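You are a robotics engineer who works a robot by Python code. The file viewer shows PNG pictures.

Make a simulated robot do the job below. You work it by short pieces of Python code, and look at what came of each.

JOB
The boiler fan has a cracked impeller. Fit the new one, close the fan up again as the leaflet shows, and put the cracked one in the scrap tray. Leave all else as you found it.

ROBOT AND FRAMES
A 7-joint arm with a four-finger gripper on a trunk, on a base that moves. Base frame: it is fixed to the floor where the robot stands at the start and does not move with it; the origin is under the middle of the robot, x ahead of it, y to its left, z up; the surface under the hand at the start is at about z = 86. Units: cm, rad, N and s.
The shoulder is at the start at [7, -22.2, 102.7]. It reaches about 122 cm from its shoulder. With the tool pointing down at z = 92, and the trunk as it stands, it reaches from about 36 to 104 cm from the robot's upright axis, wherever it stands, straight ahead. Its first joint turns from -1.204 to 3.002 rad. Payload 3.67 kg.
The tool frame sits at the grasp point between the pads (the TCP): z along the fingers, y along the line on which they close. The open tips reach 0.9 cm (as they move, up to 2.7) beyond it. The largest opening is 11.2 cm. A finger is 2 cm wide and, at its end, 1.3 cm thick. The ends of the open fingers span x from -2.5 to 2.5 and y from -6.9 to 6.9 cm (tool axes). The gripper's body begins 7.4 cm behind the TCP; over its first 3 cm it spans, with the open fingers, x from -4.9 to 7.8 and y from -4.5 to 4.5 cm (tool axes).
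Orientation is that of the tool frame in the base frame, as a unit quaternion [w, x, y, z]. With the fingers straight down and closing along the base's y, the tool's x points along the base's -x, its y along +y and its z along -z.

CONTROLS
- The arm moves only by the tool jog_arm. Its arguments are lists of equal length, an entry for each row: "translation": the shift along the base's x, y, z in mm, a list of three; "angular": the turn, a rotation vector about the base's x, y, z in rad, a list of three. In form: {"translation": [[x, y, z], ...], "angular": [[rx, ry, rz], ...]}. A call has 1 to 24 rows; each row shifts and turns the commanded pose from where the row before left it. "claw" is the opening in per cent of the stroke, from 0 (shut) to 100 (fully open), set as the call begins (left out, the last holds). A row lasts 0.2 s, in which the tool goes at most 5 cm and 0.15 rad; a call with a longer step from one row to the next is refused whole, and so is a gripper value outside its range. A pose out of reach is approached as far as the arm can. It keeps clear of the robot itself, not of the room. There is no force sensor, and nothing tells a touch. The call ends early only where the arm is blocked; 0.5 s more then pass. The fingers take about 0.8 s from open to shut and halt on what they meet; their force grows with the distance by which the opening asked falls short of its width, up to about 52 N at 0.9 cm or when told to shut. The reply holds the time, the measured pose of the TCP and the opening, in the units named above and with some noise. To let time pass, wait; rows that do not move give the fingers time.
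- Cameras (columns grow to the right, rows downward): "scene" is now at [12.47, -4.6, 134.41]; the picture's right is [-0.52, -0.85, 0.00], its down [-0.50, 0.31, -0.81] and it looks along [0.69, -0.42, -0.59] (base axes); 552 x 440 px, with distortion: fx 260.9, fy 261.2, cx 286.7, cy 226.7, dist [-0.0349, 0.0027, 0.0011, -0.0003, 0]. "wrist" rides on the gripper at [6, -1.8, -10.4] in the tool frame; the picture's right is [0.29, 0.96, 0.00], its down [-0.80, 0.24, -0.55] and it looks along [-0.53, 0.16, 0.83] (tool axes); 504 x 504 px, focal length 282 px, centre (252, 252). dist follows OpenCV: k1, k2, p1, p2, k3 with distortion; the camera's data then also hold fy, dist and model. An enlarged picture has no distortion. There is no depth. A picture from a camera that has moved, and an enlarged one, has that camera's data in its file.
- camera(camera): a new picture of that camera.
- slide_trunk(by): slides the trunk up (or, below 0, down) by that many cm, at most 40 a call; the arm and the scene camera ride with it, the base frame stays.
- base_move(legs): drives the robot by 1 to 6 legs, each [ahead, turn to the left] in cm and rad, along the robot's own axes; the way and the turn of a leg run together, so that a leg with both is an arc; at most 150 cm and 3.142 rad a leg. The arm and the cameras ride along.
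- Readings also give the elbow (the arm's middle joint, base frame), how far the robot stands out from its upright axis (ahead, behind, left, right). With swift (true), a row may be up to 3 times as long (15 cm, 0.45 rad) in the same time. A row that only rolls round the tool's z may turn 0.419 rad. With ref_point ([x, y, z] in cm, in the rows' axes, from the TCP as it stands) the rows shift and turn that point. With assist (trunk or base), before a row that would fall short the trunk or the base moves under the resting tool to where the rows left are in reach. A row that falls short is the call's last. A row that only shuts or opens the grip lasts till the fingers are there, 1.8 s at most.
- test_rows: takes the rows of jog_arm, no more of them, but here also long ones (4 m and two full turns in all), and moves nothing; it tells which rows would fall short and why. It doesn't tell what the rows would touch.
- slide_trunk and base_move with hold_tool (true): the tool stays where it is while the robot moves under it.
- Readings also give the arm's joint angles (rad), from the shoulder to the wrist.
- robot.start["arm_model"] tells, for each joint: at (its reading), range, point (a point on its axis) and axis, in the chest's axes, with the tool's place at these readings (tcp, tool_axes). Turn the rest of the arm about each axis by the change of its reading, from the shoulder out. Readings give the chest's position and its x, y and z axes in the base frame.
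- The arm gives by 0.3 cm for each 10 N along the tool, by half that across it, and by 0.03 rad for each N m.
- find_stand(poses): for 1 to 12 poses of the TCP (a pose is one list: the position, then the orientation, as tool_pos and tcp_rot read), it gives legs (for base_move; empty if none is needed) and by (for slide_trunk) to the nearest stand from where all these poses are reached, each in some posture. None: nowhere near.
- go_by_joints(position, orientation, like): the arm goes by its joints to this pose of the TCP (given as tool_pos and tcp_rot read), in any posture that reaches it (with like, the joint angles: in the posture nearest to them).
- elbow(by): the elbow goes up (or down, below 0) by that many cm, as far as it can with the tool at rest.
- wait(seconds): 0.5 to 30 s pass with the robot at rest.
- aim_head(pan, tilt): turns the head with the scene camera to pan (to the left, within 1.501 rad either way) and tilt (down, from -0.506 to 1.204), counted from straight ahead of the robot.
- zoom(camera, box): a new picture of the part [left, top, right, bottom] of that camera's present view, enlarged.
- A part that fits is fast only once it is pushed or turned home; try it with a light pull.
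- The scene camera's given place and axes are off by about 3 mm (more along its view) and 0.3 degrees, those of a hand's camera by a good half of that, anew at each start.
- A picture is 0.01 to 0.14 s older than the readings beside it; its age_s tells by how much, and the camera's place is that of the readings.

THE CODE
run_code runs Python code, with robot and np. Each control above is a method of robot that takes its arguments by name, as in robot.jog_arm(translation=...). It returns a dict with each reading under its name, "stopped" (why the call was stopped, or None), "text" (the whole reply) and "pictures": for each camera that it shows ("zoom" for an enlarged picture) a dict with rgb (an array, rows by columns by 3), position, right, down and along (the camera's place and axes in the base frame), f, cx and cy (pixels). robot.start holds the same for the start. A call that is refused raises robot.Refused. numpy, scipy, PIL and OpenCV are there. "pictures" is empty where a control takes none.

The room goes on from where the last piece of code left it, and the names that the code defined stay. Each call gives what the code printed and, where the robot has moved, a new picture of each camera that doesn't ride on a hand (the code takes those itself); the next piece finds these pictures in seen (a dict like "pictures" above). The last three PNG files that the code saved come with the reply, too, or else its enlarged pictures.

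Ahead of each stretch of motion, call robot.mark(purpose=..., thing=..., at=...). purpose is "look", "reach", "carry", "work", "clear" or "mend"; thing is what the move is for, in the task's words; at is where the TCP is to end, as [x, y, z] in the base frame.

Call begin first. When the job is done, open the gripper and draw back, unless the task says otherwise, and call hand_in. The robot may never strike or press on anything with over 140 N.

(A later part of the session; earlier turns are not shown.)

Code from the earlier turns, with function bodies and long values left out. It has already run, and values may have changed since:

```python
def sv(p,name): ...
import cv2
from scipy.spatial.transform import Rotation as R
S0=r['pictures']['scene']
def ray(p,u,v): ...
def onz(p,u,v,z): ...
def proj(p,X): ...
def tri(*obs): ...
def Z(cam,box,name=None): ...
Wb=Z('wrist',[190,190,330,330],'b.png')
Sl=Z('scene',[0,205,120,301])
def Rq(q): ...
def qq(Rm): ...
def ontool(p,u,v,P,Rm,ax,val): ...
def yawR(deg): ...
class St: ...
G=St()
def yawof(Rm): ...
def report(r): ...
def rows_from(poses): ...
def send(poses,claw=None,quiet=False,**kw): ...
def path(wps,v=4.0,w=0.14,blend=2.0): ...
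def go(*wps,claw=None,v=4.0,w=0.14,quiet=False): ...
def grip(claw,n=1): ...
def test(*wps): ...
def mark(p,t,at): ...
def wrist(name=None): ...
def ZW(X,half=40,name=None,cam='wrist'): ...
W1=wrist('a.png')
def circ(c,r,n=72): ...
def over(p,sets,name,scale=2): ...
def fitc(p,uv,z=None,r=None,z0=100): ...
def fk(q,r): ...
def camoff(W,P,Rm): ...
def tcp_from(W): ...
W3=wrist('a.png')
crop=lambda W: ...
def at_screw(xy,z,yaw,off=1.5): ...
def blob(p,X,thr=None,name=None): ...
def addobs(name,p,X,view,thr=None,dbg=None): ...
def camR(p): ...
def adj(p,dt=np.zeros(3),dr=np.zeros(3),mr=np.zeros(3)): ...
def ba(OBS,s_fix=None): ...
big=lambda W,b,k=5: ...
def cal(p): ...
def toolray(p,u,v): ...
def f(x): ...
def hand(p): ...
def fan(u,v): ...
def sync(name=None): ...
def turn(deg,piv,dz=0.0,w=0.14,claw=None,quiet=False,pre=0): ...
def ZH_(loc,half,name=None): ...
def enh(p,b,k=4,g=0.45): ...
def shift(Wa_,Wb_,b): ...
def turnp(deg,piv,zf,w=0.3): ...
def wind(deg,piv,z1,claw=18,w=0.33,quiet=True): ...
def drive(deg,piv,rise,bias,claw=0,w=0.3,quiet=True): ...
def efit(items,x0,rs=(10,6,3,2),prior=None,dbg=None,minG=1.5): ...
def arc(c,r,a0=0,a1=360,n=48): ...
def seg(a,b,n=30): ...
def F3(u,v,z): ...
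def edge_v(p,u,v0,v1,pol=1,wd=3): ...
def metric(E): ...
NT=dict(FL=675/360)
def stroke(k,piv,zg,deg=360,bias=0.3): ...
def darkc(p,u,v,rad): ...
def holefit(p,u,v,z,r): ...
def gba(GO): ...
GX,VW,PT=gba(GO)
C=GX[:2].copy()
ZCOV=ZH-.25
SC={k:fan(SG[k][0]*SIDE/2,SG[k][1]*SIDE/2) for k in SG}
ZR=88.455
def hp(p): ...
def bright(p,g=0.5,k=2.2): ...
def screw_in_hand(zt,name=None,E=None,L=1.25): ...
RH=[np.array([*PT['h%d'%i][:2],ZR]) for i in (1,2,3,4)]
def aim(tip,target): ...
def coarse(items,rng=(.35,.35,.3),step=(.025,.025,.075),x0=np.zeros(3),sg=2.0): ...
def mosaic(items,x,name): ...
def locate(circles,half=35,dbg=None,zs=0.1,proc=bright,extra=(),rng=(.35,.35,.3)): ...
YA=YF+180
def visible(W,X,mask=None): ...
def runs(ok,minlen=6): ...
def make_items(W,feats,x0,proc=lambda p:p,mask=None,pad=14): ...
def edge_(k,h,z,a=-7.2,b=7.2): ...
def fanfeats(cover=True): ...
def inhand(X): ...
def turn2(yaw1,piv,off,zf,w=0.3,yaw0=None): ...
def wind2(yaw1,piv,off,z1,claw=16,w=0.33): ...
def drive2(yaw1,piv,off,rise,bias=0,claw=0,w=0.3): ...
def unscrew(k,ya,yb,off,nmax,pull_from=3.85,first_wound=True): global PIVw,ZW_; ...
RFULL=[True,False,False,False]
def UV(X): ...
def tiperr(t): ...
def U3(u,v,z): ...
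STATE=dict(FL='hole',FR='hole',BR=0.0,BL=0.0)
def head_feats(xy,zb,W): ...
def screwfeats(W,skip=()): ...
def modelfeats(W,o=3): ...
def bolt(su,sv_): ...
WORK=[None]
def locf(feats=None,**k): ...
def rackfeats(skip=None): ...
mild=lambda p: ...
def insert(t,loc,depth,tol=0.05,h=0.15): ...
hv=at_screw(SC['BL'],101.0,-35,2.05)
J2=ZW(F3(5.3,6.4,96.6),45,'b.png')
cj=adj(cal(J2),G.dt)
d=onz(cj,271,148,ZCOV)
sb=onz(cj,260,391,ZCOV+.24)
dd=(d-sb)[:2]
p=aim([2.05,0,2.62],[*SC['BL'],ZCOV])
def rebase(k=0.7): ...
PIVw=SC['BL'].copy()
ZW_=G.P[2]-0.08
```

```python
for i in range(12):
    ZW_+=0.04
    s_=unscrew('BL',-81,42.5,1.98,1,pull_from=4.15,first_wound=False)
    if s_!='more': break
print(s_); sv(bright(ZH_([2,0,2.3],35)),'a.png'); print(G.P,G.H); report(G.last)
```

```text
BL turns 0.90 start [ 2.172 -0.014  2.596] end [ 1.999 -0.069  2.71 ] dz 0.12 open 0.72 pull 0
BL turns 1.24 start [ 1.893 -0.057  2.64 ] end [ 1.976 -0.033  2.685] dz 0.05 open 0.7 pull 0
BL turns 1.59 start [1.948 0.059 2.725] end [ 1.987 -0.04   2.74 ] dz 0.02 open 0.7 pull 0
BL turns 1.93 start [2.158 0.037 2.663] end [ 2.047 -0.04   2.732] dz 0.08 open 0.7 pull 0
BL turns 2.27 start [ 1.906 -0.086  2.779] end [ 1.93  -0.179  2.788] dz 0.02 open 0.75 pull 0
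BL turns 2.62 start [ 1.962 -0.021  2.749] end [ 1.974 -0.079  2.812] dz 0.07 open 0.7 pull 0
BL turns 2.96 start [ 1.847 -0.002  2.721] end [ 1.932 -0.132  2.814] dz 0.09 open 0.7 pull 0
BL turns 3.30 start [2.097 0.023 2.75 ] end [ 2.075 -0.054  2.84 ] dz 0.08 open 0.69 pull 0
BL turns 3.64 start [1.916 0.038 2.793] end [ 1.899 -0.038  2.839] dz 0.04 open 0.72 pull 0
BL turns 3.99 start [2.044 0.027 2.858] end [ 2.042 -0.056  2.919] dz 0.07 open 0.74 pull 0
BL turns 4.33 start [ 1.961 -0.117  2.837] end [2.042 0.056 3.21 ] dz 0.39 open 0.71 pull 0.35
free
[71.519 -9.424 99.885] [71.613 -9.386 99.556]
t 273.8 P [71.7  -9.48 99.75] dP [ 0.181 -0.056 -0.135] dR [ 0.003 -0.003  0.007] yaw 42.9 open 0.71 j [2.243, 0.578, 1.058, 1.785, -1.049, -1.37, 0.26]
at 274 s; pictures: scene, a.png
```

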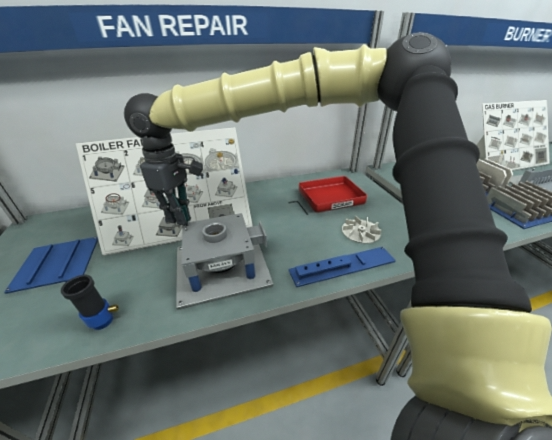

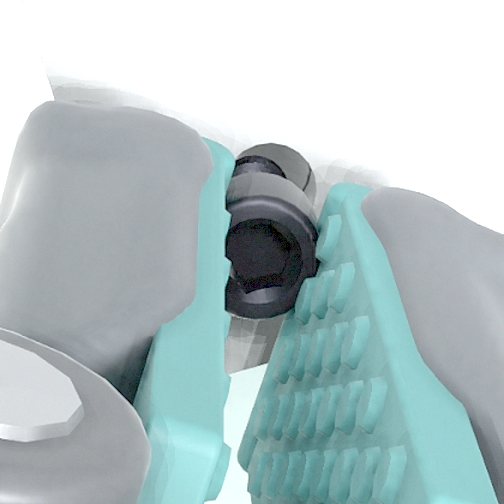

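```python
STATE['BL']='hole'; WORK[0]=None
rebase(); TIPZ=3.32
hv=at_screw(RH[3][:2],ZR+TIPZ+1.0,YA,2.0)
mark('carry','back left cover screw',hv[0]-[0,0,1.7])
r=go((G.P+[0,0,3],None),([58,-26,103],yawR(110)),([48,-38.5,100],yawR(158)),(hv[0]+[0,0,3],hv[1]),hv); G.Y=YA
locf(rackfeats(),dbg='a.png',proc=mild)
x=screw_in_hand(2.05,name='b.png',E=ZH_([2,0,2.5],24),L=1.27); TIP=np.array([x[0]+x[2]*1.27,x[1],TIPZ]); print(tiperr(RH[3])); sv(G.W,'c.png')
```

```text
t 278.2 P [ 44.34 -41.31  92.84] dP [-0.077 -0.343  0.065] dR [ 0.002 -0.004  0.004] yaw 166.9 open 0.71 j [2.309, 1.562, 1.148, 2.395, -1.333, -1.777, -2.056] 
locf dt [-0.071  0.286 -0.089] err 0.81 141 hand [ 44.138 -40.954  92.739] -cmd [-0.278  0.013 -0.036] dR [ 0.001 -0.004  0.002]
screw in hand [ 1.997 -0.014  0.003] 0.38348826693227756 46 tip 2.000367038138789
[-0.259  0.034  0.972]
at 278 s; pictures: scene, a.png, b.png, c.png
```

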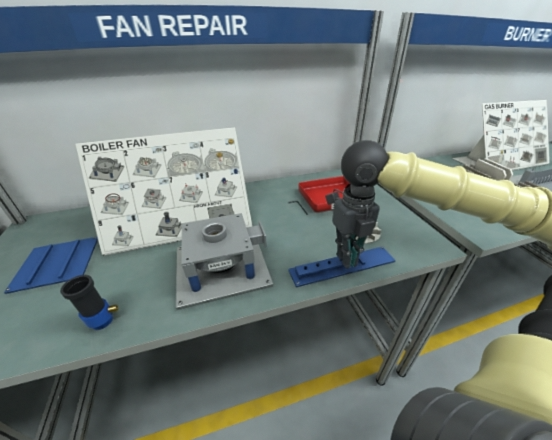

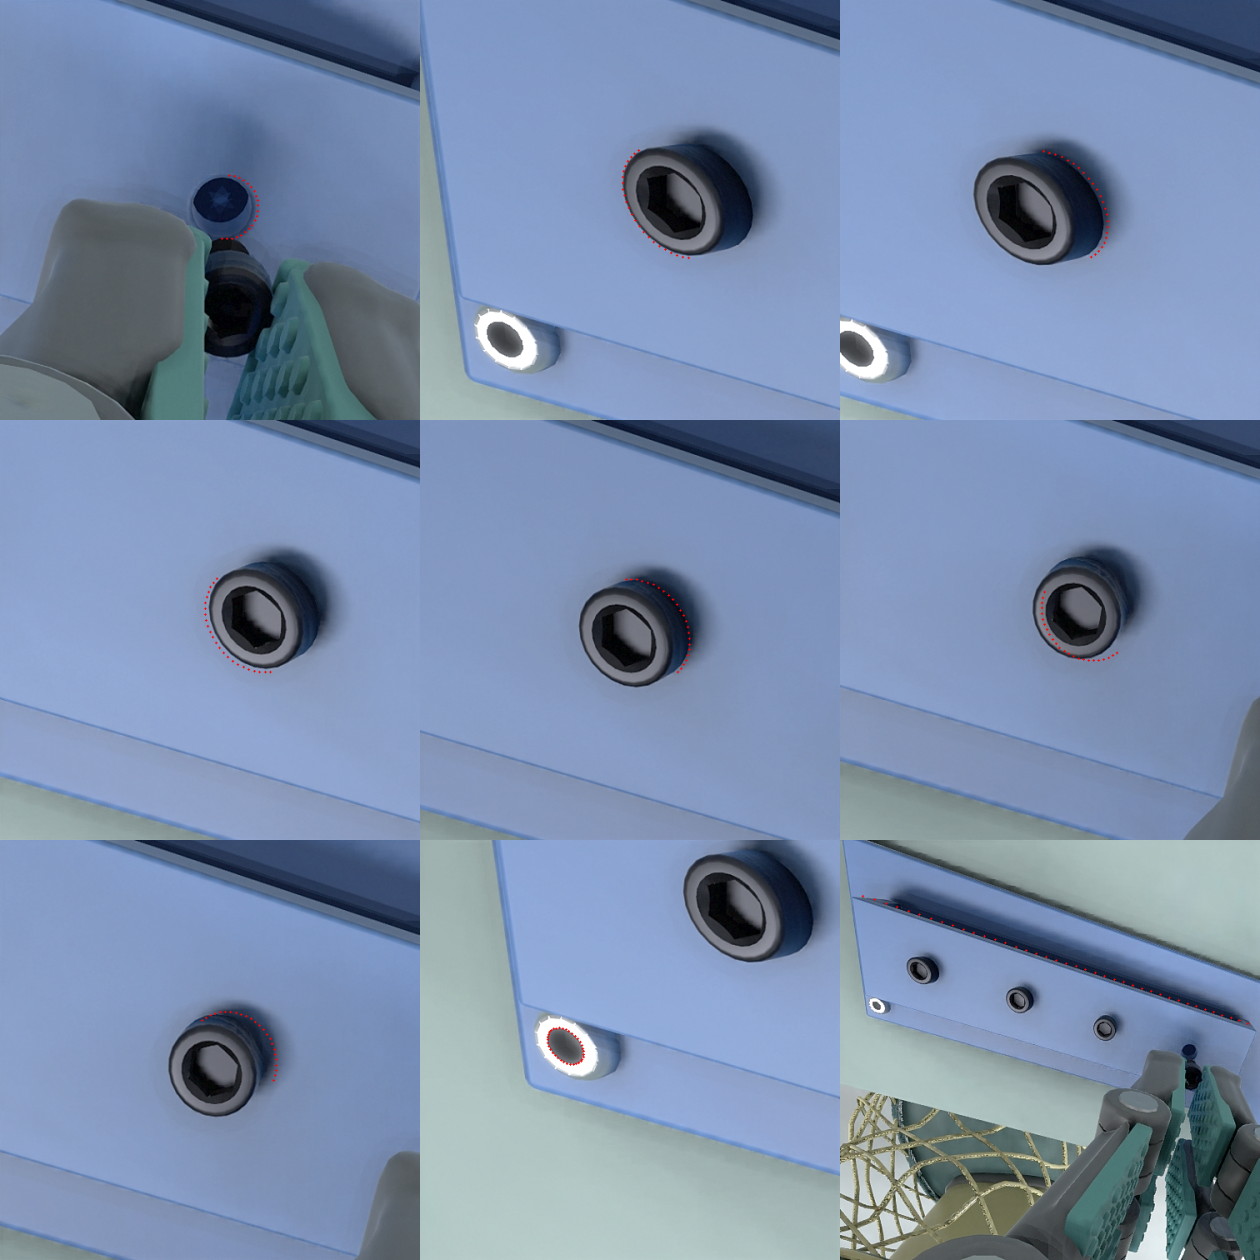

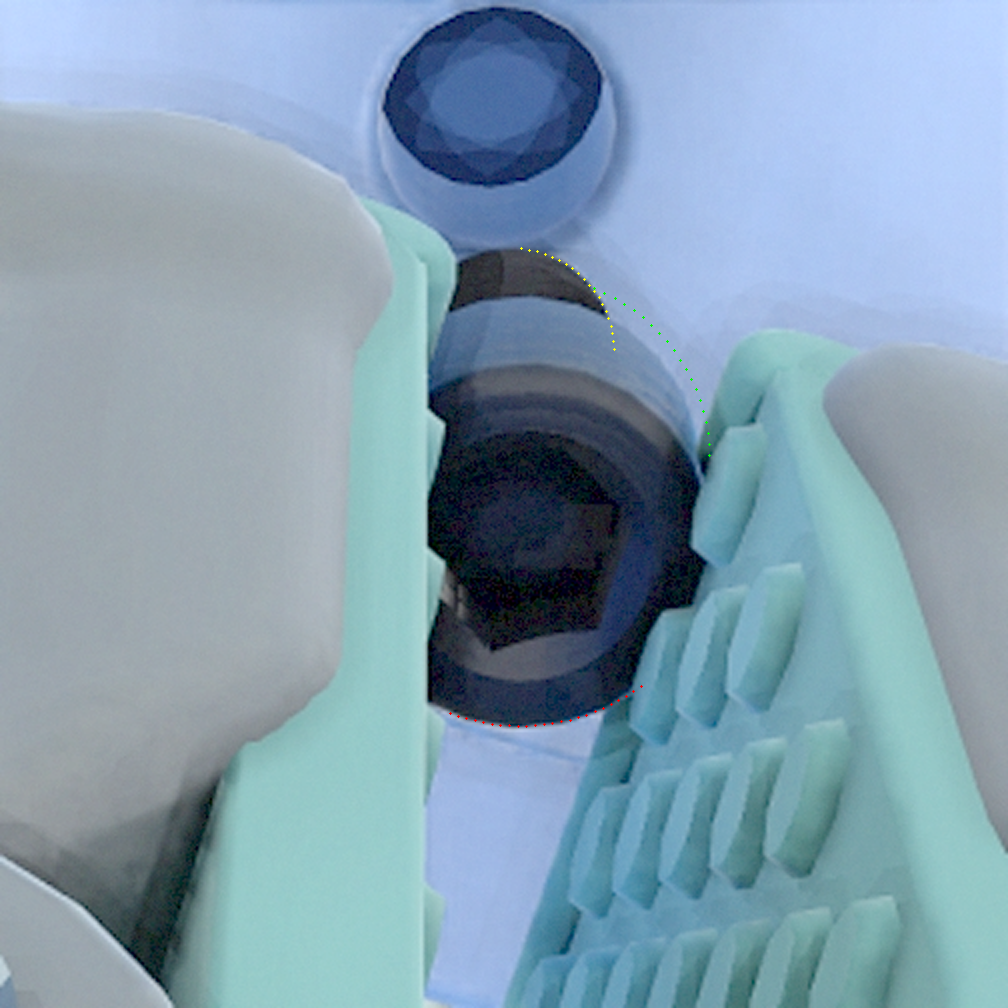

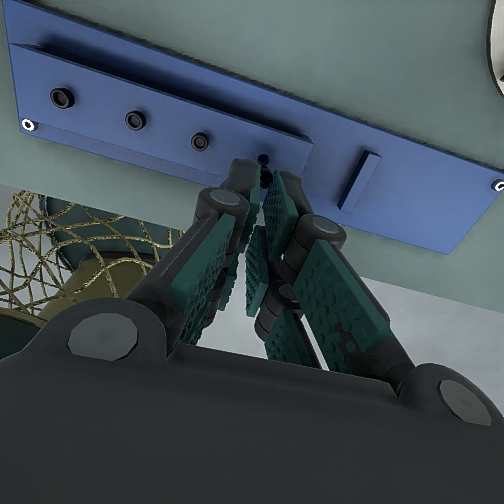

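```python
def refine(t,r=0.3,a0=-10,a1=75,name=None):
    a=inhand(t); E=ZH_([a[0],a[1],a[2]],24); h=bright(hp(E))
    fn=lambda x:[(arc([x[0],x[1],a[2]],r,a0,a1,30),0)]
    x=coarse([(h,fn)],rng=(.09,.09),step=(.01,.01),x0=a[:2].copy())
    x,e,n=efit([(h,fn)],x,rs=(5,3),prior=lambda x:(x-a[:2])/.1,dbg=[name])
    d=G.HR.apply([x[0]-a[0],x[1]-a[1],0]); G.H=G.H-d; print('refine',-d,round(e,2),n)
def locr(i,hi=0.0):
    locf(rackfeats(),proc=mild)
    if tiperr(RH[i])[2]>hi: refine(RH[i],name='c.png')
refine(RH[3],a0=-100,a1=130); print(tiperr(RH[3]))
insert(RH[3],lambda:locr(3),0.66,h=0.25);
```

```text
refine [ 0.023 -0.015  0.   ] 0.67 22
[-0.236  0.019  0.972]
locf dt [-0.009  0.264 -0.074] err 0.91 165 hand [ 44.507 -40.878  92.045] -cmd [-0.146  0.108 -0.008] dR [ 0.001 -0.001  0.002]
refine [-0.022 -0.076 -0.   ] 0.99 30
tip err [0.076 0.032 0.272]
locf dt [ 0.132  0.28  -0.071] err 0.76 137 hand [ 44.528 -40.878  91.16 ] -cmd [-0.049  0.14   0.039] dR [ 0.003 -0.002  0.001]
in [ 0.123  0.117 -0.612]
at 280 s; pictures: scene, c.png, a.png, b.png
```

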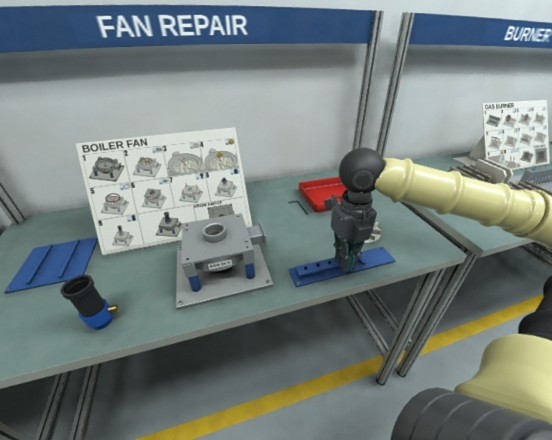

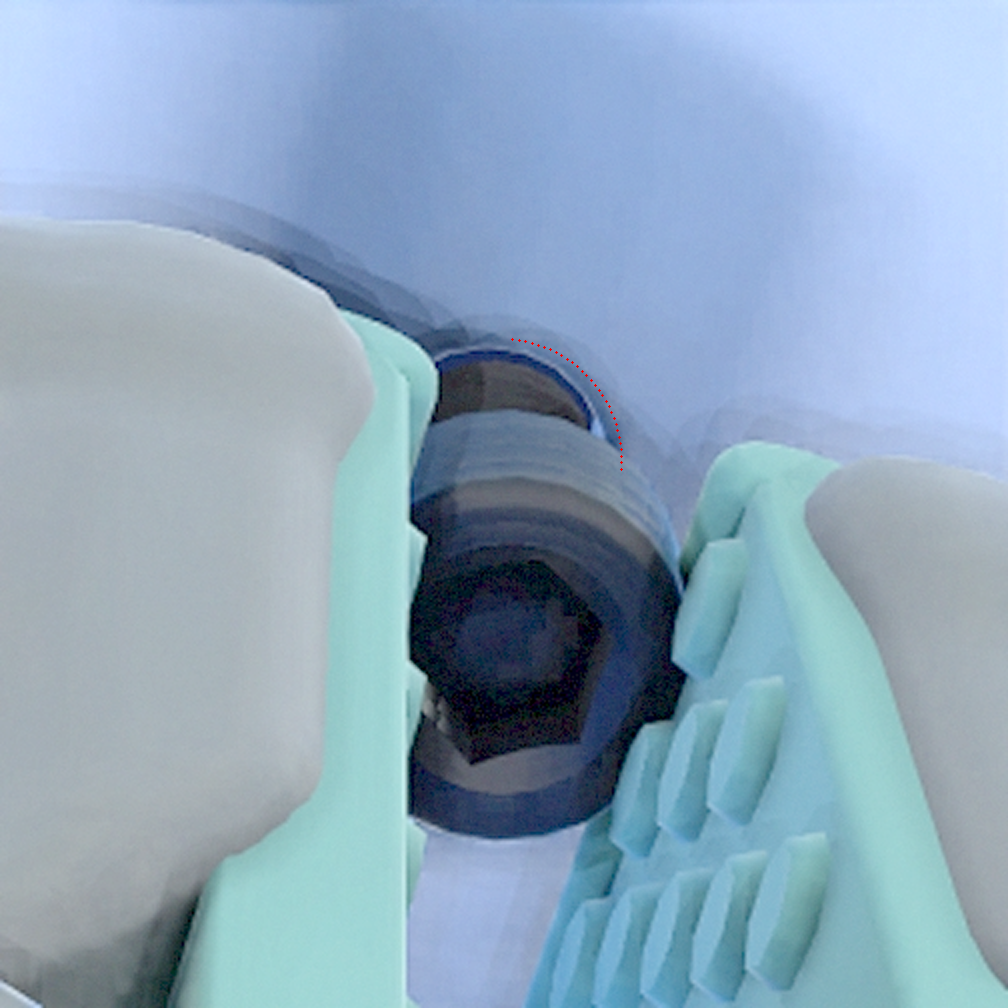

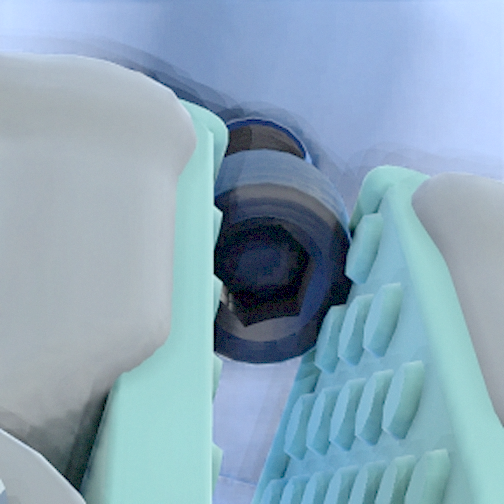

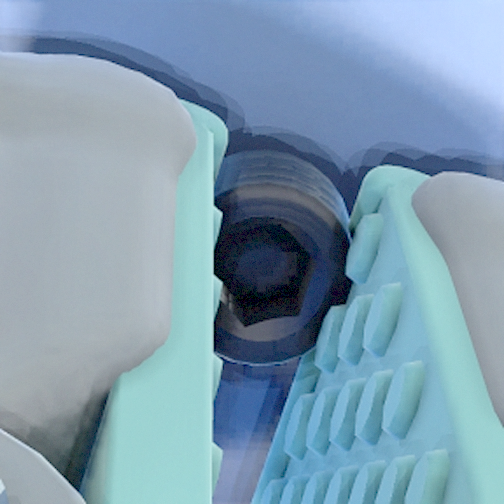

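```python
RFULL[3]=True
rebase(); YC=108
hvC=(np.array([*C,102.0]),yawR(YC))
RAIL=fan(14.82,42.29)
test((G.P+[0,0,10],G.R),hvC,([*C,98.6],yawR(YC)),([*fan(4,26),103],yawR(YC)),([*RAIL,97],yawR(YC)),([*RAIL,90.3],yawR(YC)))
mark('clear','back left cover screw',G.P+[0,0,2.5])
r=send([(G.P.copy(),G.R)]+path([(G.P+[0,0,2.5],None)],v=2),claw=16)
locf(rackfeats(),proc=mild); RK=dict(W=G.W,dt=G.dt.copy(),z=Z('wrist',[324,120,504,300],'c.png'))
mark('reach','cover',hvC[0])
r=go(([48,-36,101],yawR(150)),([57,-22,103],yawR(120)),hvC,claw=70); G.Y=YC
MASK2=np.zeros((504,504),np.uint8)
for poly in [[(125,130),(222,130),(222,230),(190,310),(170,350),(50,310),(45,155)],[(300,180),(375,185),(400,225),(465,255),(470,380),(300,380),(280,270)],[(0,358),(30,343),(60,306),(110,295),(160,313),(178,342),(395,378),(420,360),(470,370),(504,410),(504,504),(0,504)]]:
    cv2.fillPoly(MASK2,[np.array(poly)],1)
locf(mask=MASK2,dbg='a.png'); sv(G.W,'b.png'); print(inhand([*C,ZCOV]))
```

```text
every row is in reach
t 281.6 P [ 44.66 -41.07  93.75] dP [ 0.132 -0.192  0.09 ] dR [ 0.001 -0.001  0.001] yaw 166.8 open 1.8 j [2.321, 1.546, 1.15, 2.381, -1.316, -1.784, -2.054] 
locf dt [-0.04   0.171  0.286] err 0.72 153 hand [ 44.631 -40.911  93.915] -cmd [ 0.103 -0.033  0.255] dR [-0.001 -0.001  0.002]
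t 284.1 P [ 62.59 -15.53 102.1 ] dP [ 0.21  -0.099  0.1  ] dR [-0.003  0.007 -0.008] yaw 107.6 open 7.81 j [2.248, 0.792, 1.19, 2.007, -1.098, -1.503, -0.771] 
locf dt [ 0.091 -0.014 -0.087] err 0.79 229 hand [ 62.549 -15.4   101.899] -cmd [ 0.168  0.031 -0.101] dR [-0.001  0.005 -0.007]
[-0.02   0.143  5.565]
at 284 s; pictures: scene, c.png, a.png, b.png
```

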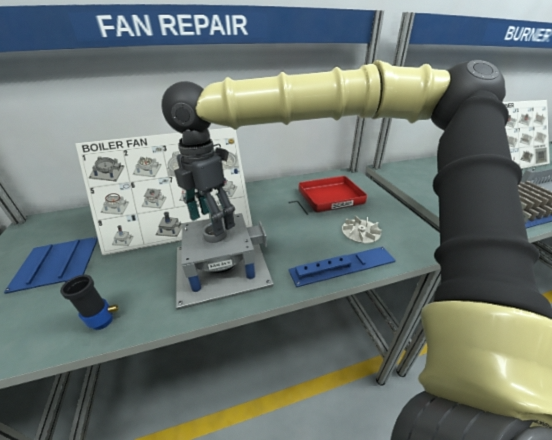

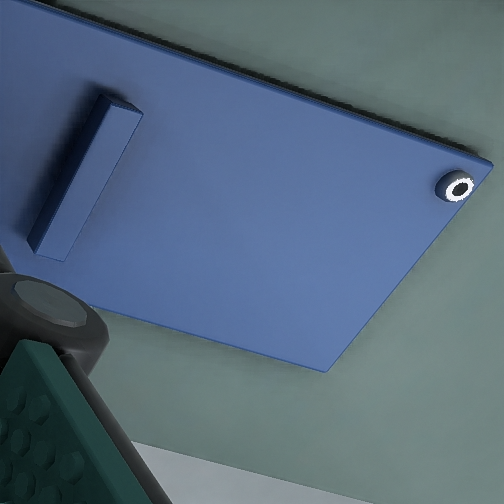

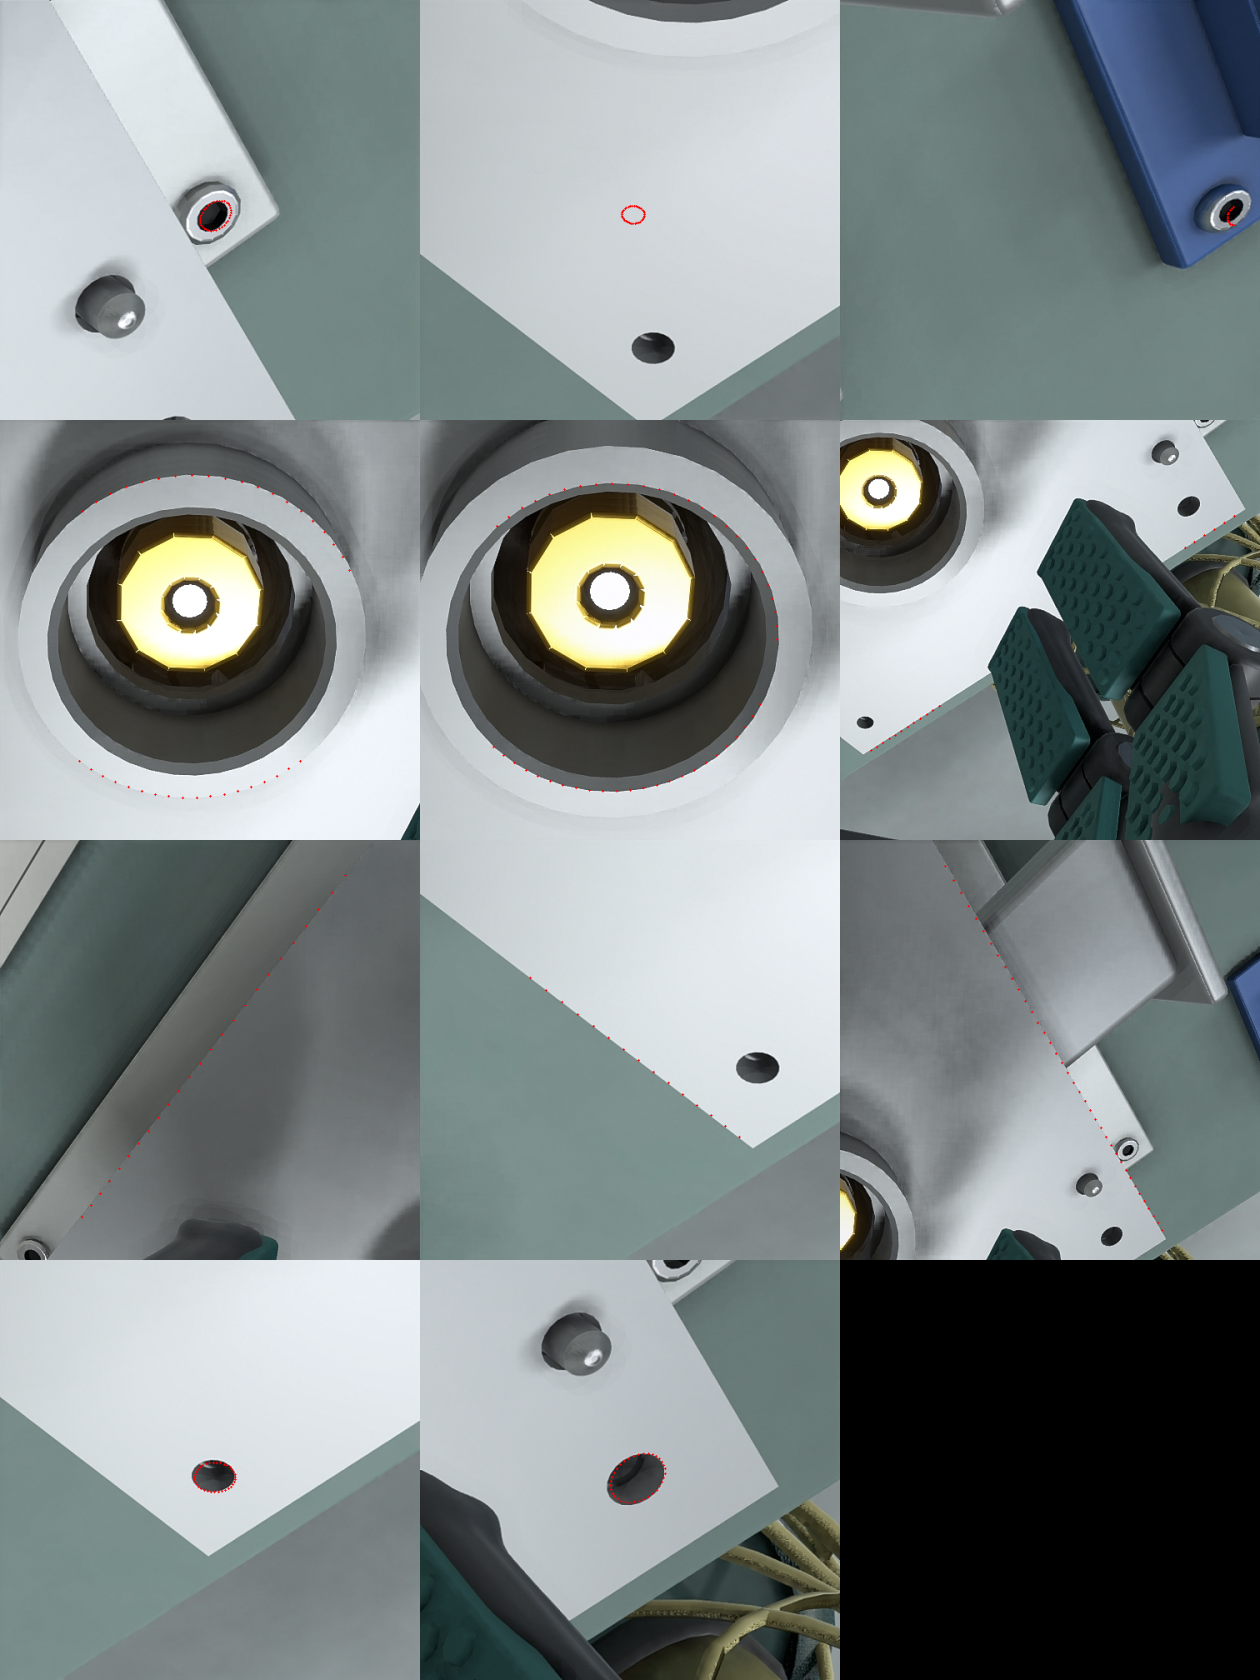

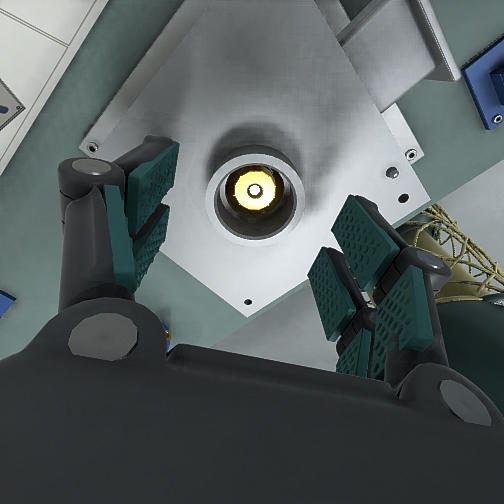

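```python
def tipz(op): return 2.56-(10-np.sqrt(100-(op/2+0.2)**2))
rebase(); G.Y=YC
p=G.P+np.array([*C,ZCOV+2.33])-G.H
mark('reach','cover',p)
r=go((p,yawR(YC)),v=1.5)
locf(mask=MASK2); print(inhand([*C,ZCOV]))
e=np.array([*C,ZCOV+2.33])-G.H; 
mark('work','cover',p+[0,0,3])
r=send([(G.P+0.7*e,G.R)]*2,claw=60,quiet=True) if np.linalg.norm(e)>0.3 else None
r=send([(G.P+(0.7*e if r is None else 0),G.R)]*3,claw=35)
MASK3=np.zeros((504,504),np.uint8)
for poly in [[(180,140),(222,140),(215,175),(190,230),(190,300),(170,350),(85,310),(118,165)],[(305,180),(345,180),(370,222),(408,235),(440,380),(300,380),(280,290),(312,250)],[(0,358),(30,343),(60,306),(110,295),(160,313),(178,342),(395,378),(420,360),(470,370),(504,410),(504,504),(0,504)]]:
    cv2.fillPoly(MASK3,[np.array(poly)],1)
locf(mask=MASK3,dbg='a.png'); sv(G.W,'b.png'); print(inhand([*C,ZCOV]))
COVREF=dict(W=G.W,H=G.H.copy(),HR=G.HR,dt=G.dt.copy())
```

```text
t 285.8 P [ 62.29 -15.65  98.96] dP [-0.09  -0.219  0.295] dR [0.004 0.005 0.005] yaw 108.3 open 7.81 j [2.227, 0.803, 1.159, 2.04, -1.136, -1.456, -0.77] 
locf dt [-0.024  0.1   -0.113] err 0.74 183 hand [ 62.285 -15.523  98.755] -cmd [-0.095 -0.092  0.09 ] dR [0.001 0.001 0.003]
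[-0.054 -0.121  2.42 ]
t 286.5 P [ 62.41 -15.5   98.94] dP [-0.037 -0.133  0.338] dR [0.003 0.    0.004] yaw 108.2 open 5.11 j [2.227, 0.801, 1.161, 2.04, -1.138, -1.454, -0.77] 
locf dt [-0.127  0.078 -0.121] err 0.43 297 hand [ 62.372 -15.46   98.853] -cmd [-0.075 -0.093  0.25 ] dR [ 0.003 -0.003  0.002]
[-0.019 -0.007  2.517]
at 287 s; pictures: scene, a.png, b.png
```

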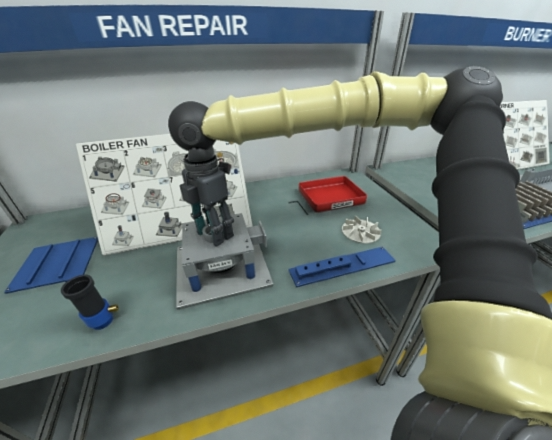

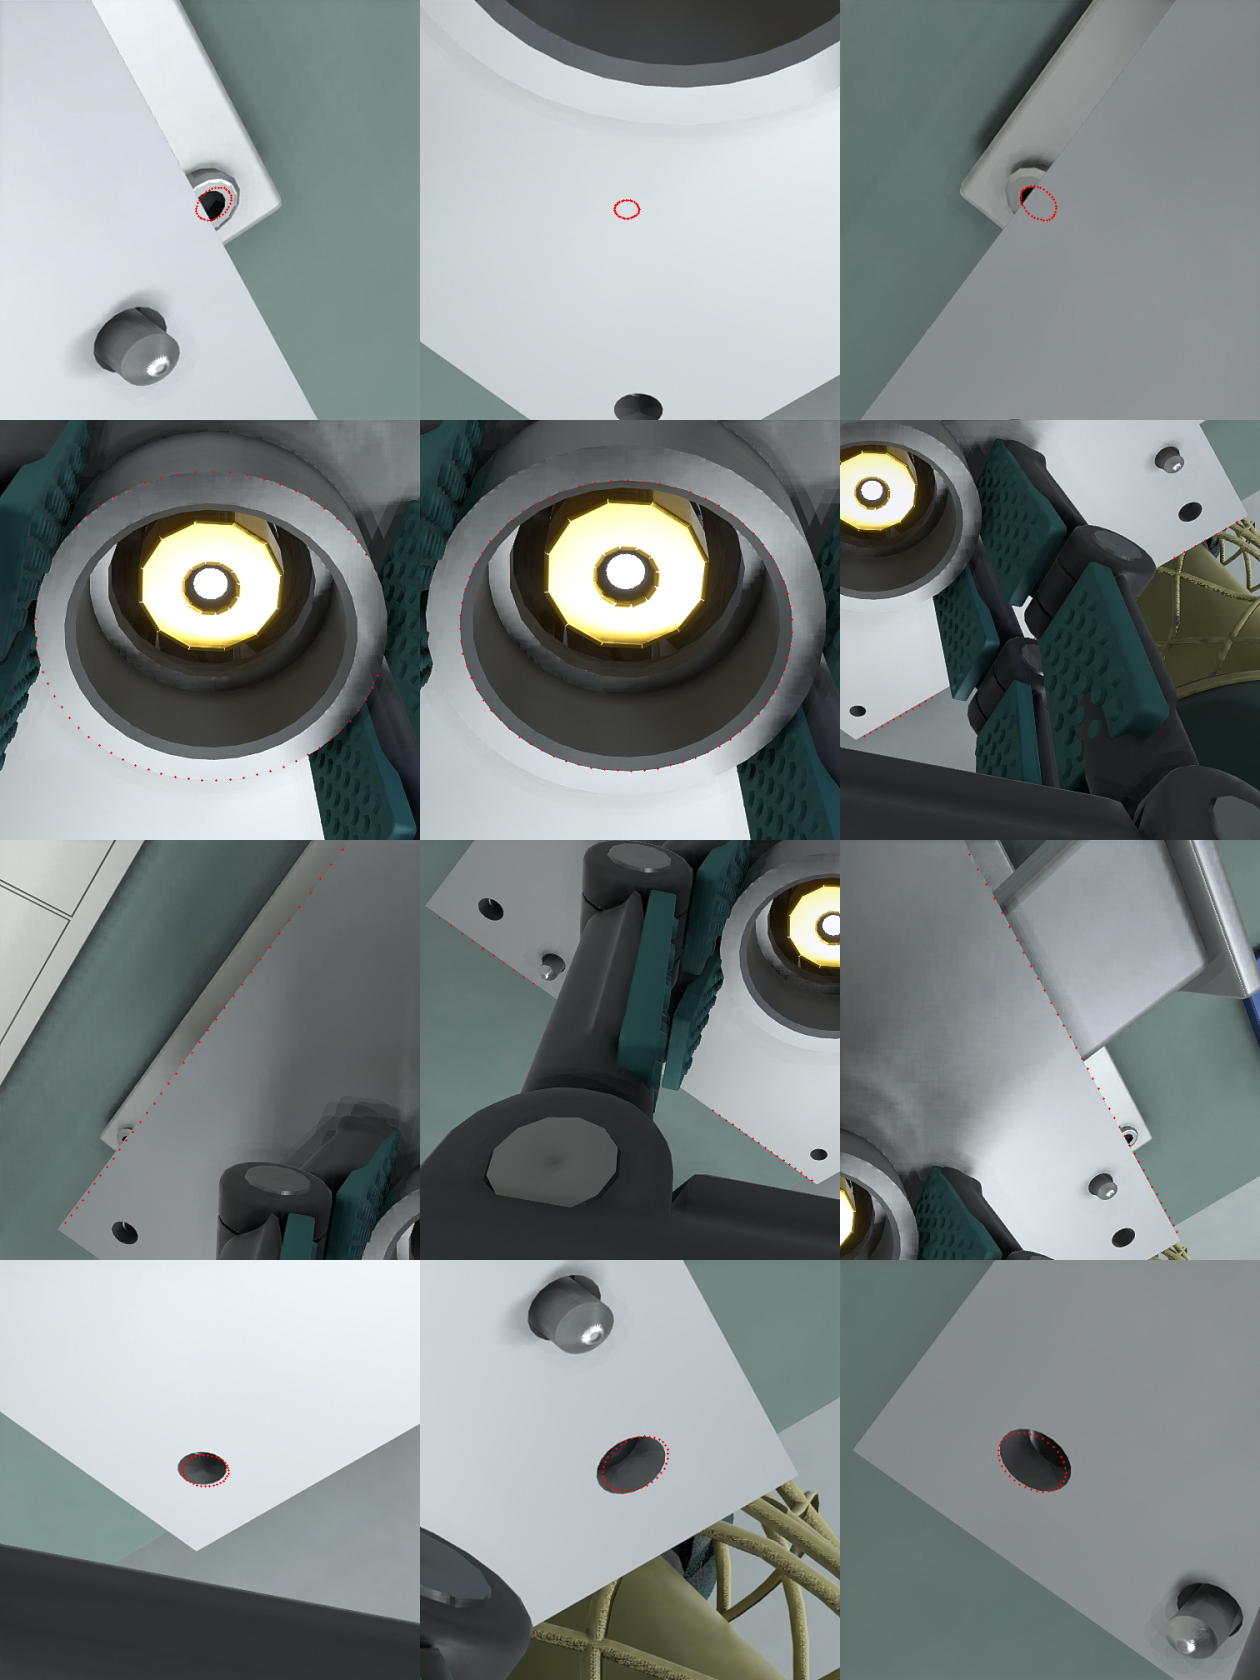

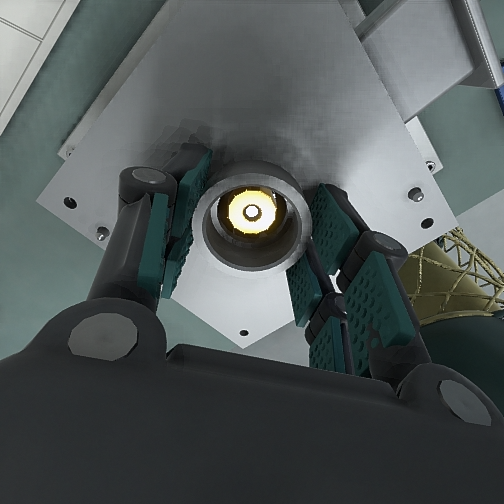

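```python
for W_,uv,op in [(W1,(356,198),8.41),(W3,(317,182.6),4.83)]:
    h=hp(W_); o,d=ray(h,*uv); print(op,o+d*(2.48-o[0])/d[0],o+d*(op/2+.02-o[1])/d[1],tipz(op))
G.P[2]=G.H[2]-0.1
r=send([(G.P+[0,0,z],G.R) for z in (0.25,0.6,1.1,1.7,2.6,3.6,4.2)])
Wl_=sync('b.png'); ZW([*C,97],45,'a.png',cam='scene');
```

```text
8.41 [2.48  4.192 1.713] [2.461 4.225 1.778] 1.5375261068960415
4.83 [2.48  2.379 2.276] [2.433 2.435 2.444] 2.21203475957272
t 288.5 P [ 62.34 -15.63 103.  ] dP [-0.107 -0.263  0.047] dR [0.001 0.002 0.004] yaw 108.2 open 5.11 j [2.269, 0.794, 1.185, 2.004, -1.082, -1.506, -0.791] 
hand [ 62.42  -15.562 102.895] -cmd [-0.027 -0.196 -0.057] -read [ 0.08   0.068 -0.105] dR [0.003 0.001 0.002]
at 289 s; pictures: scene, b.png, a.png
```

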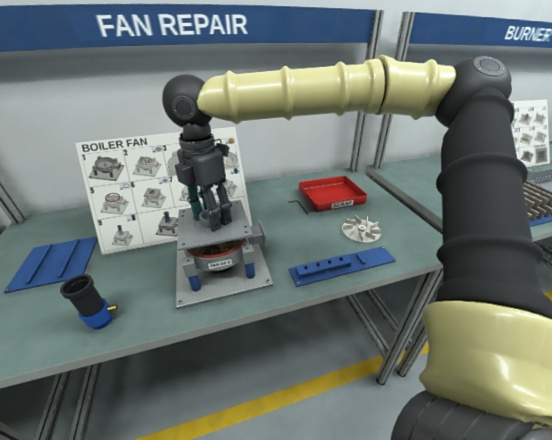

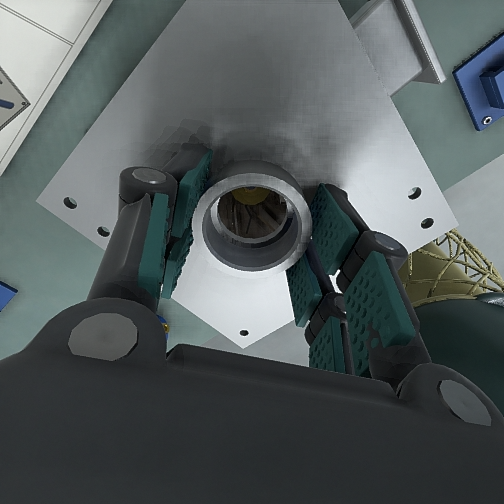

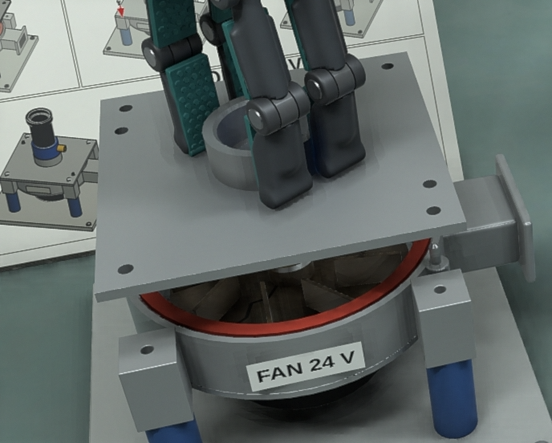

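```python
def tipz(op): return float(np.interp(op,[0.8,2.2,3.5,5,8.4,11.2],[2.54,2.53,2.52,2.42,1.78,0.72]))
def cs(p):
    q=dict(p); q['position']=S0['position']; q['right'],q['down'],q['along']=S0['right'],S0['down'],S0['along']; return adj(q,VW['S'][:3],VW['S'][3:])
cWb=adj(cal(Wb),VW[0][:3],VW[0][3:])
for a,b in [((372,204),(134,349)),((254,143),(282,319)),((228,394),(241,182)),((118,350),(363,162))]:
    X,e=tri((cWb,*a),(cs(Sl),*b)); print(UV(X),e)
mark('carry','cover',[*RAIL,90.6])
Rc=yawR(YC)
r=go(([*fan(3.5,24),103.2],Rc),([*fan(11.5,40),102],Rc),([*RAIL,97.5],Rc),([*RAIL,92.3],Rc))
sync('b.png'); ZW([*RAIL,89],50,'a.png',cam='scene');
```

```text
[ 7.46  45.747 87.462] [0.039, 0.039]
[ 7.449 38.796 87.498] [0.078, 0.078]
[22.264 45.889 87.513] [0.157, 0.157]
[22.688 39.135 87.206] [0.077, 0.077]
t 292.1 P [86.39 22.02 92.2 ] dP [-0.217 -0.247 -0.1  ] dR [0.001 0.002 0.004] yaw 108.2 open 5.11 j [1.904, -0.066, 1.201, 0.986, -1.075, -1.45, -0.93] 
hand [86.367 22.109 92.092] -cmd [-0.24  -0.158 -0.208] -read [-0.023  0.089 -0.108] dR [0.001 0.001 0.003]
at 292 s; pictures: scene, b.png, a.png
```

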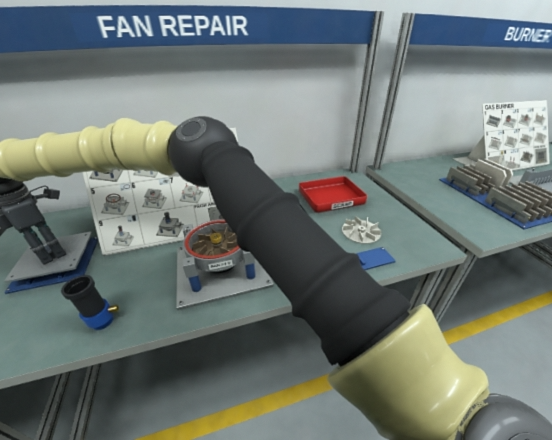

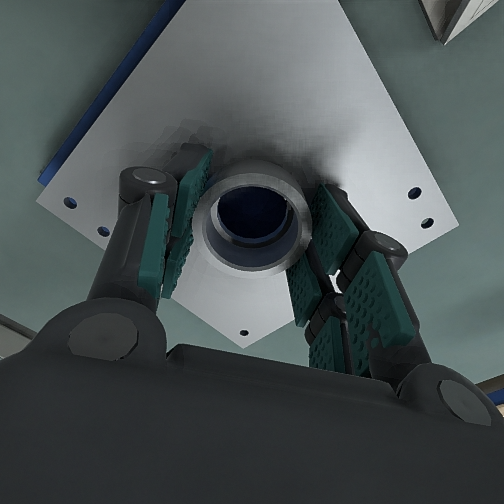

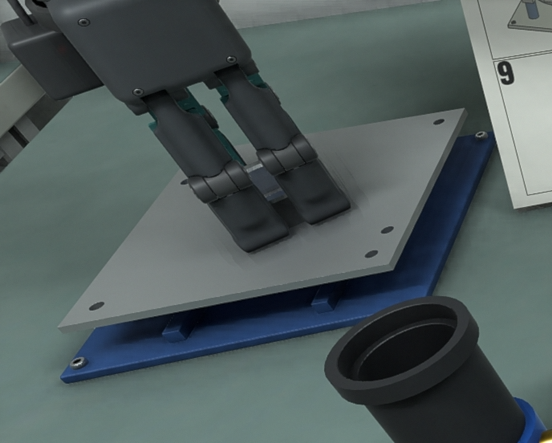

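```python
G.P[2]=92.15
r=send([(G.P+[0.1,0.1,z],G.R) for z in (-0.7,-1.3,-1.7,-1.95)])
Wd=sync('b.png'); ZW([*RAIL,89],50,'a.png',cam='scene');
```

```text
t 293.1 P [86.63 22.12 90.59] dP [-0.077 -0.247  0.39 ] dR [0.001 0.002 0.004] yaw 108.2 open 5.11 j [1.887, -0.066, 1.199, 0.986, -1.087, -1.436, -0.929] 
hand [86.574 22.039 90.501] -cmd [-0.133 -0.328  0.301] -read [-0.056 -0.081 -0.089] dR [ 0.001 -0.001  0.003]
at 293 s; pictures: scene, b.png, a.png
```

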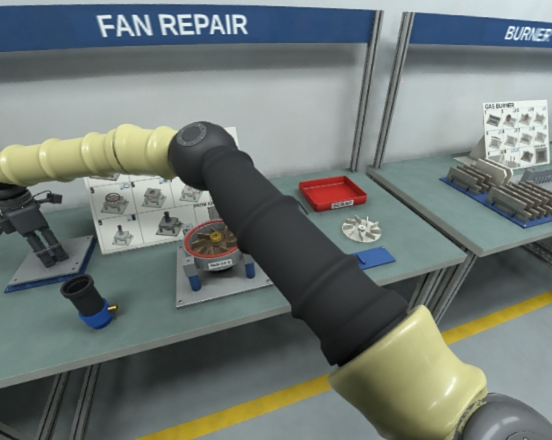

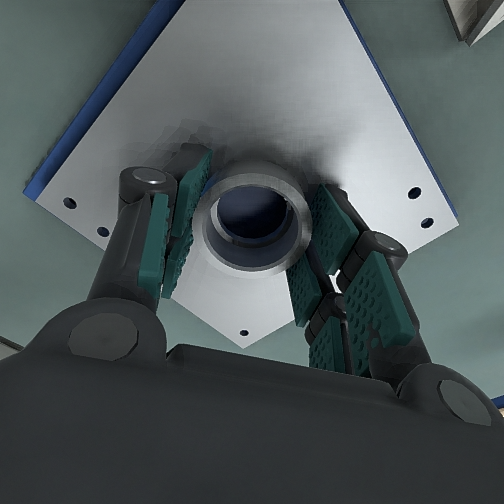

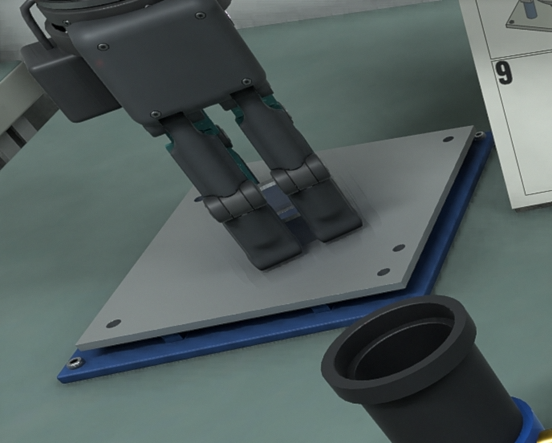

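```python
COVER_SET=np.array([86.6,22.08,90.55])
mark('clear','cover',G.P+[0,0,5])
r=send([(G.P+[0,0,0.3],G.R)]*2+path([(G.P+[0,0,5],None)],v=3),claw=64)
Wcv=sync('c.png'); CVZ=dict(W=Wcv,a=Z('wrist',[150,100,360,310]))
mark('reach','impeller nut',[*C,101.5])
r=go(([*fan(11,38),101],yawR(100)),([*fan(3,18),103.5],yawR(85)),([*C,101.8],yawR(76.6)),claw=45); G.Y=76.6
W9=sync('a.png'); N1=ZW([*C,94],75,'b.png')
```

```text
t 294.5 P [86.56 21.93 95.3 ] dP [-0.147 -0.437  0.1  ] dR [0.001 0.002 0.004] yaw 108.2 open 7.16 j [1.927, -0.066, 1.229, 0.965, -1.072, -1.491, -0.939] 
hand [86.419 22.039 95.348] -cmd [-0.288 -0.327  0.148] -read [-0.141  0.109  0.048] dR [ 0.002 -0.     0.003]
t 298.7 P [ 62.19 -15.62 102.02] dP [-0.19  -0.189  0.22 ] dR [ 0.001 -0.004  0.006] yaw 76.9 open 5.07 j [2.33, 0.777, 1.089, 2.019, -1.065, -1.438, -0.262] 
hand [ 62.159 -15.677 101.909] -cmd [-0.222 -0.245  0.109] -read [-0.031 -0.057 -0.111] dR [ 0.001 -0.002  0.002]
at 299 s; pictures: scene, c.png, a.png, b.png
```

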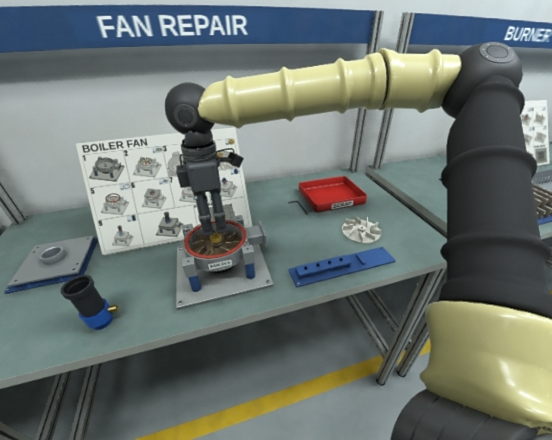

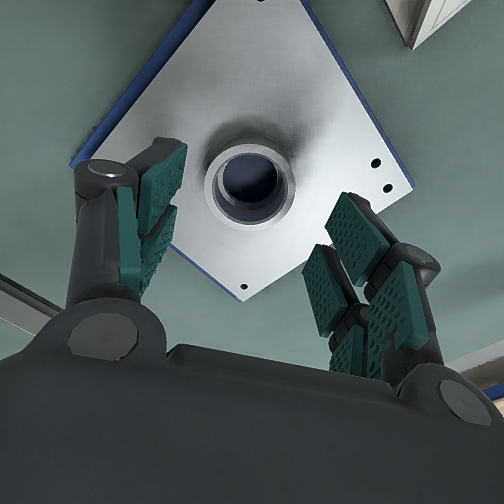

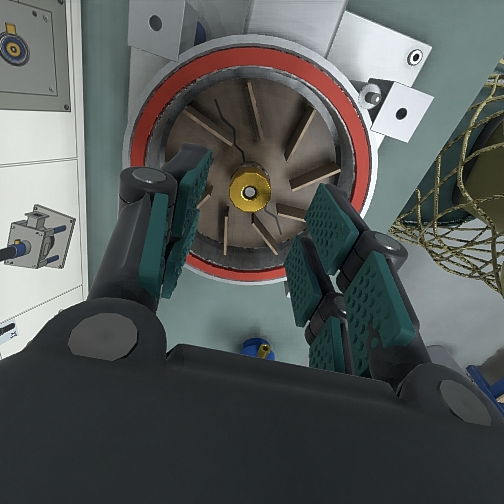

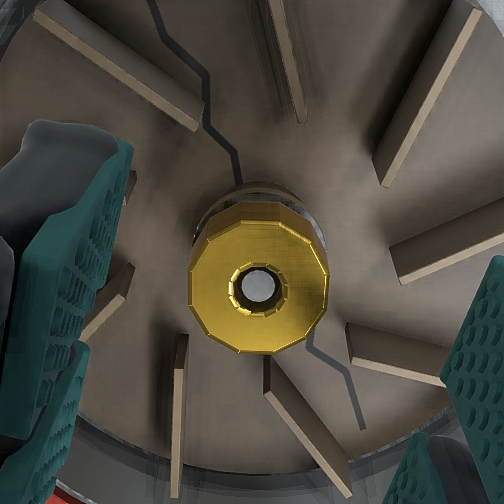

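```python
SN=ZW([*C,94.5],16,'a.png',cam='scene'); SN2=ZW([*C,94],40,'b.png',cam='scene'); SI=ZW([54.1,-56.5,87.5],24,'c.png',cam='scene')
print(SN['position'],S0['position'])
for z in (93,94,95,96): print(z,proj(cs(SN),[*C,z]))
```

```text
[ 12.47  -4.63 134.48] [ 12.47  -4.6  134.41]
93 [[296.444 262.026]]
94 [[287.313 218.357]]
95 [[278.008 173.852]]
96 [[268.523 128.488]]
at 299 s; pictures: a.png, b.png, c.png
```

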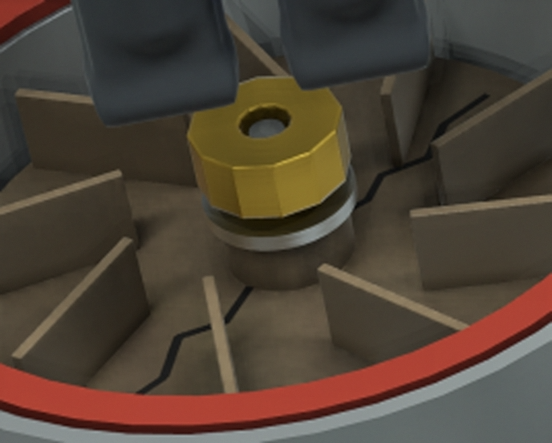

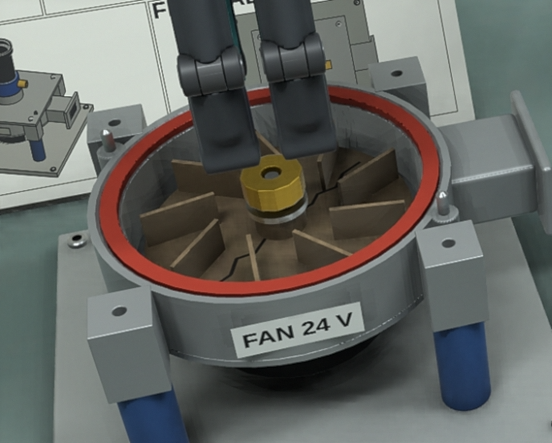

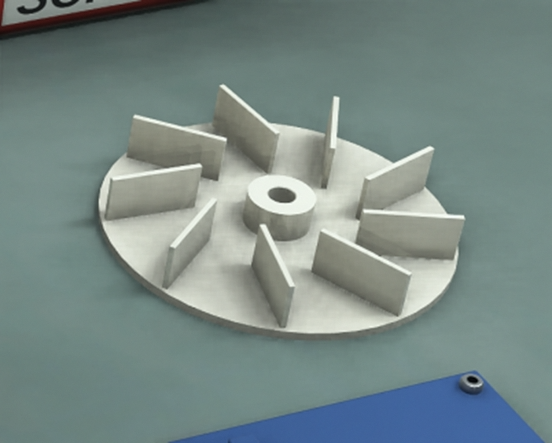

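```python
ZB=ZCOV-0.4
def bossfeats(): return [lambda x,k=k:arc(np.array([*SC[k],ZB])-x[:3],0.265,n=36) for k in SC]+[lambda x,b=bolt(a,b):arc(b-x[:3],0.242,n=36) for a,b in [(-1,-1),(-1,1),(1,1),(1,-1)]]
locf(bossfeats(),mask=MASK3,dbg='a.png'); Wl=adj(cal(G.W),G.dt); cN1=adj(cal(N1),G.dt)
for nm,uv in [('gin',(250,67)),('gout',(250,48)),('gin',(345,140)),('gout',(358,130)),('gin',(165,112)),('gout',(150,105)),('gin',(250,268)),('gout',(250,280)),('rim',(250,36))]:
    print(nm,np.hypot(*(onz(Wl,*uv,ZB)[:2]-C)))
print('nut top',tri((cN1,258,288),(cs(SN),266,121)))
print('blade',tri((cN1,379,186),(cs(SN),413,213)),tri((cN1,402,284),(cs(SN),322,267)),tri((cN1,350,358),(cs(SN),209,279)))
c=cs(SN); over(c,[arc([*C,96.15],1.37),arc([*C,95.05],1.37),arc([*C,94.64],1.33),arc([*C,94.35],1.33),arc([*C,93.3],1.1)],'b.png')
over(cN1,[arc([*C,96.15],1.37),arc([*C,95.05],1.37),arc([*C,94.64],1.33),arc([*C,94.35],1.33),arc([*C,93.3],1.1)],'c.png')
```

```text
locf dt [ 0.095  0.052 -0.032] err 0.4 83 hand [ 62.254 -15.625 101.877] -cmd [-0.126 -0.194  0.077] dR [ 0.001 -0.002  0.002]
gin 6.311743541394555
gout 7.055685251101814
gin 5.989304361466569
gout 6.770160498609884
gin 6.2123769570103065
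gout 6.958875030724456
gin 5.834918537764499
gout 6.953242463434023
rim 7.502672977678854
nut top (array([ 62.404, -15.424,  96.149]), [0.004, 0.004])
blade (array([ 60.293, -17.04 ,  94.911]), [0.033, 0.033]) (array([ 59.639, -15.225,  94.996]), [0.015, 0.015]) (array([ 60.452, -13.55 ,  94.888]), [0.005, 0.005])
at 299 s; pictures: a.png, b.png, c.png
```

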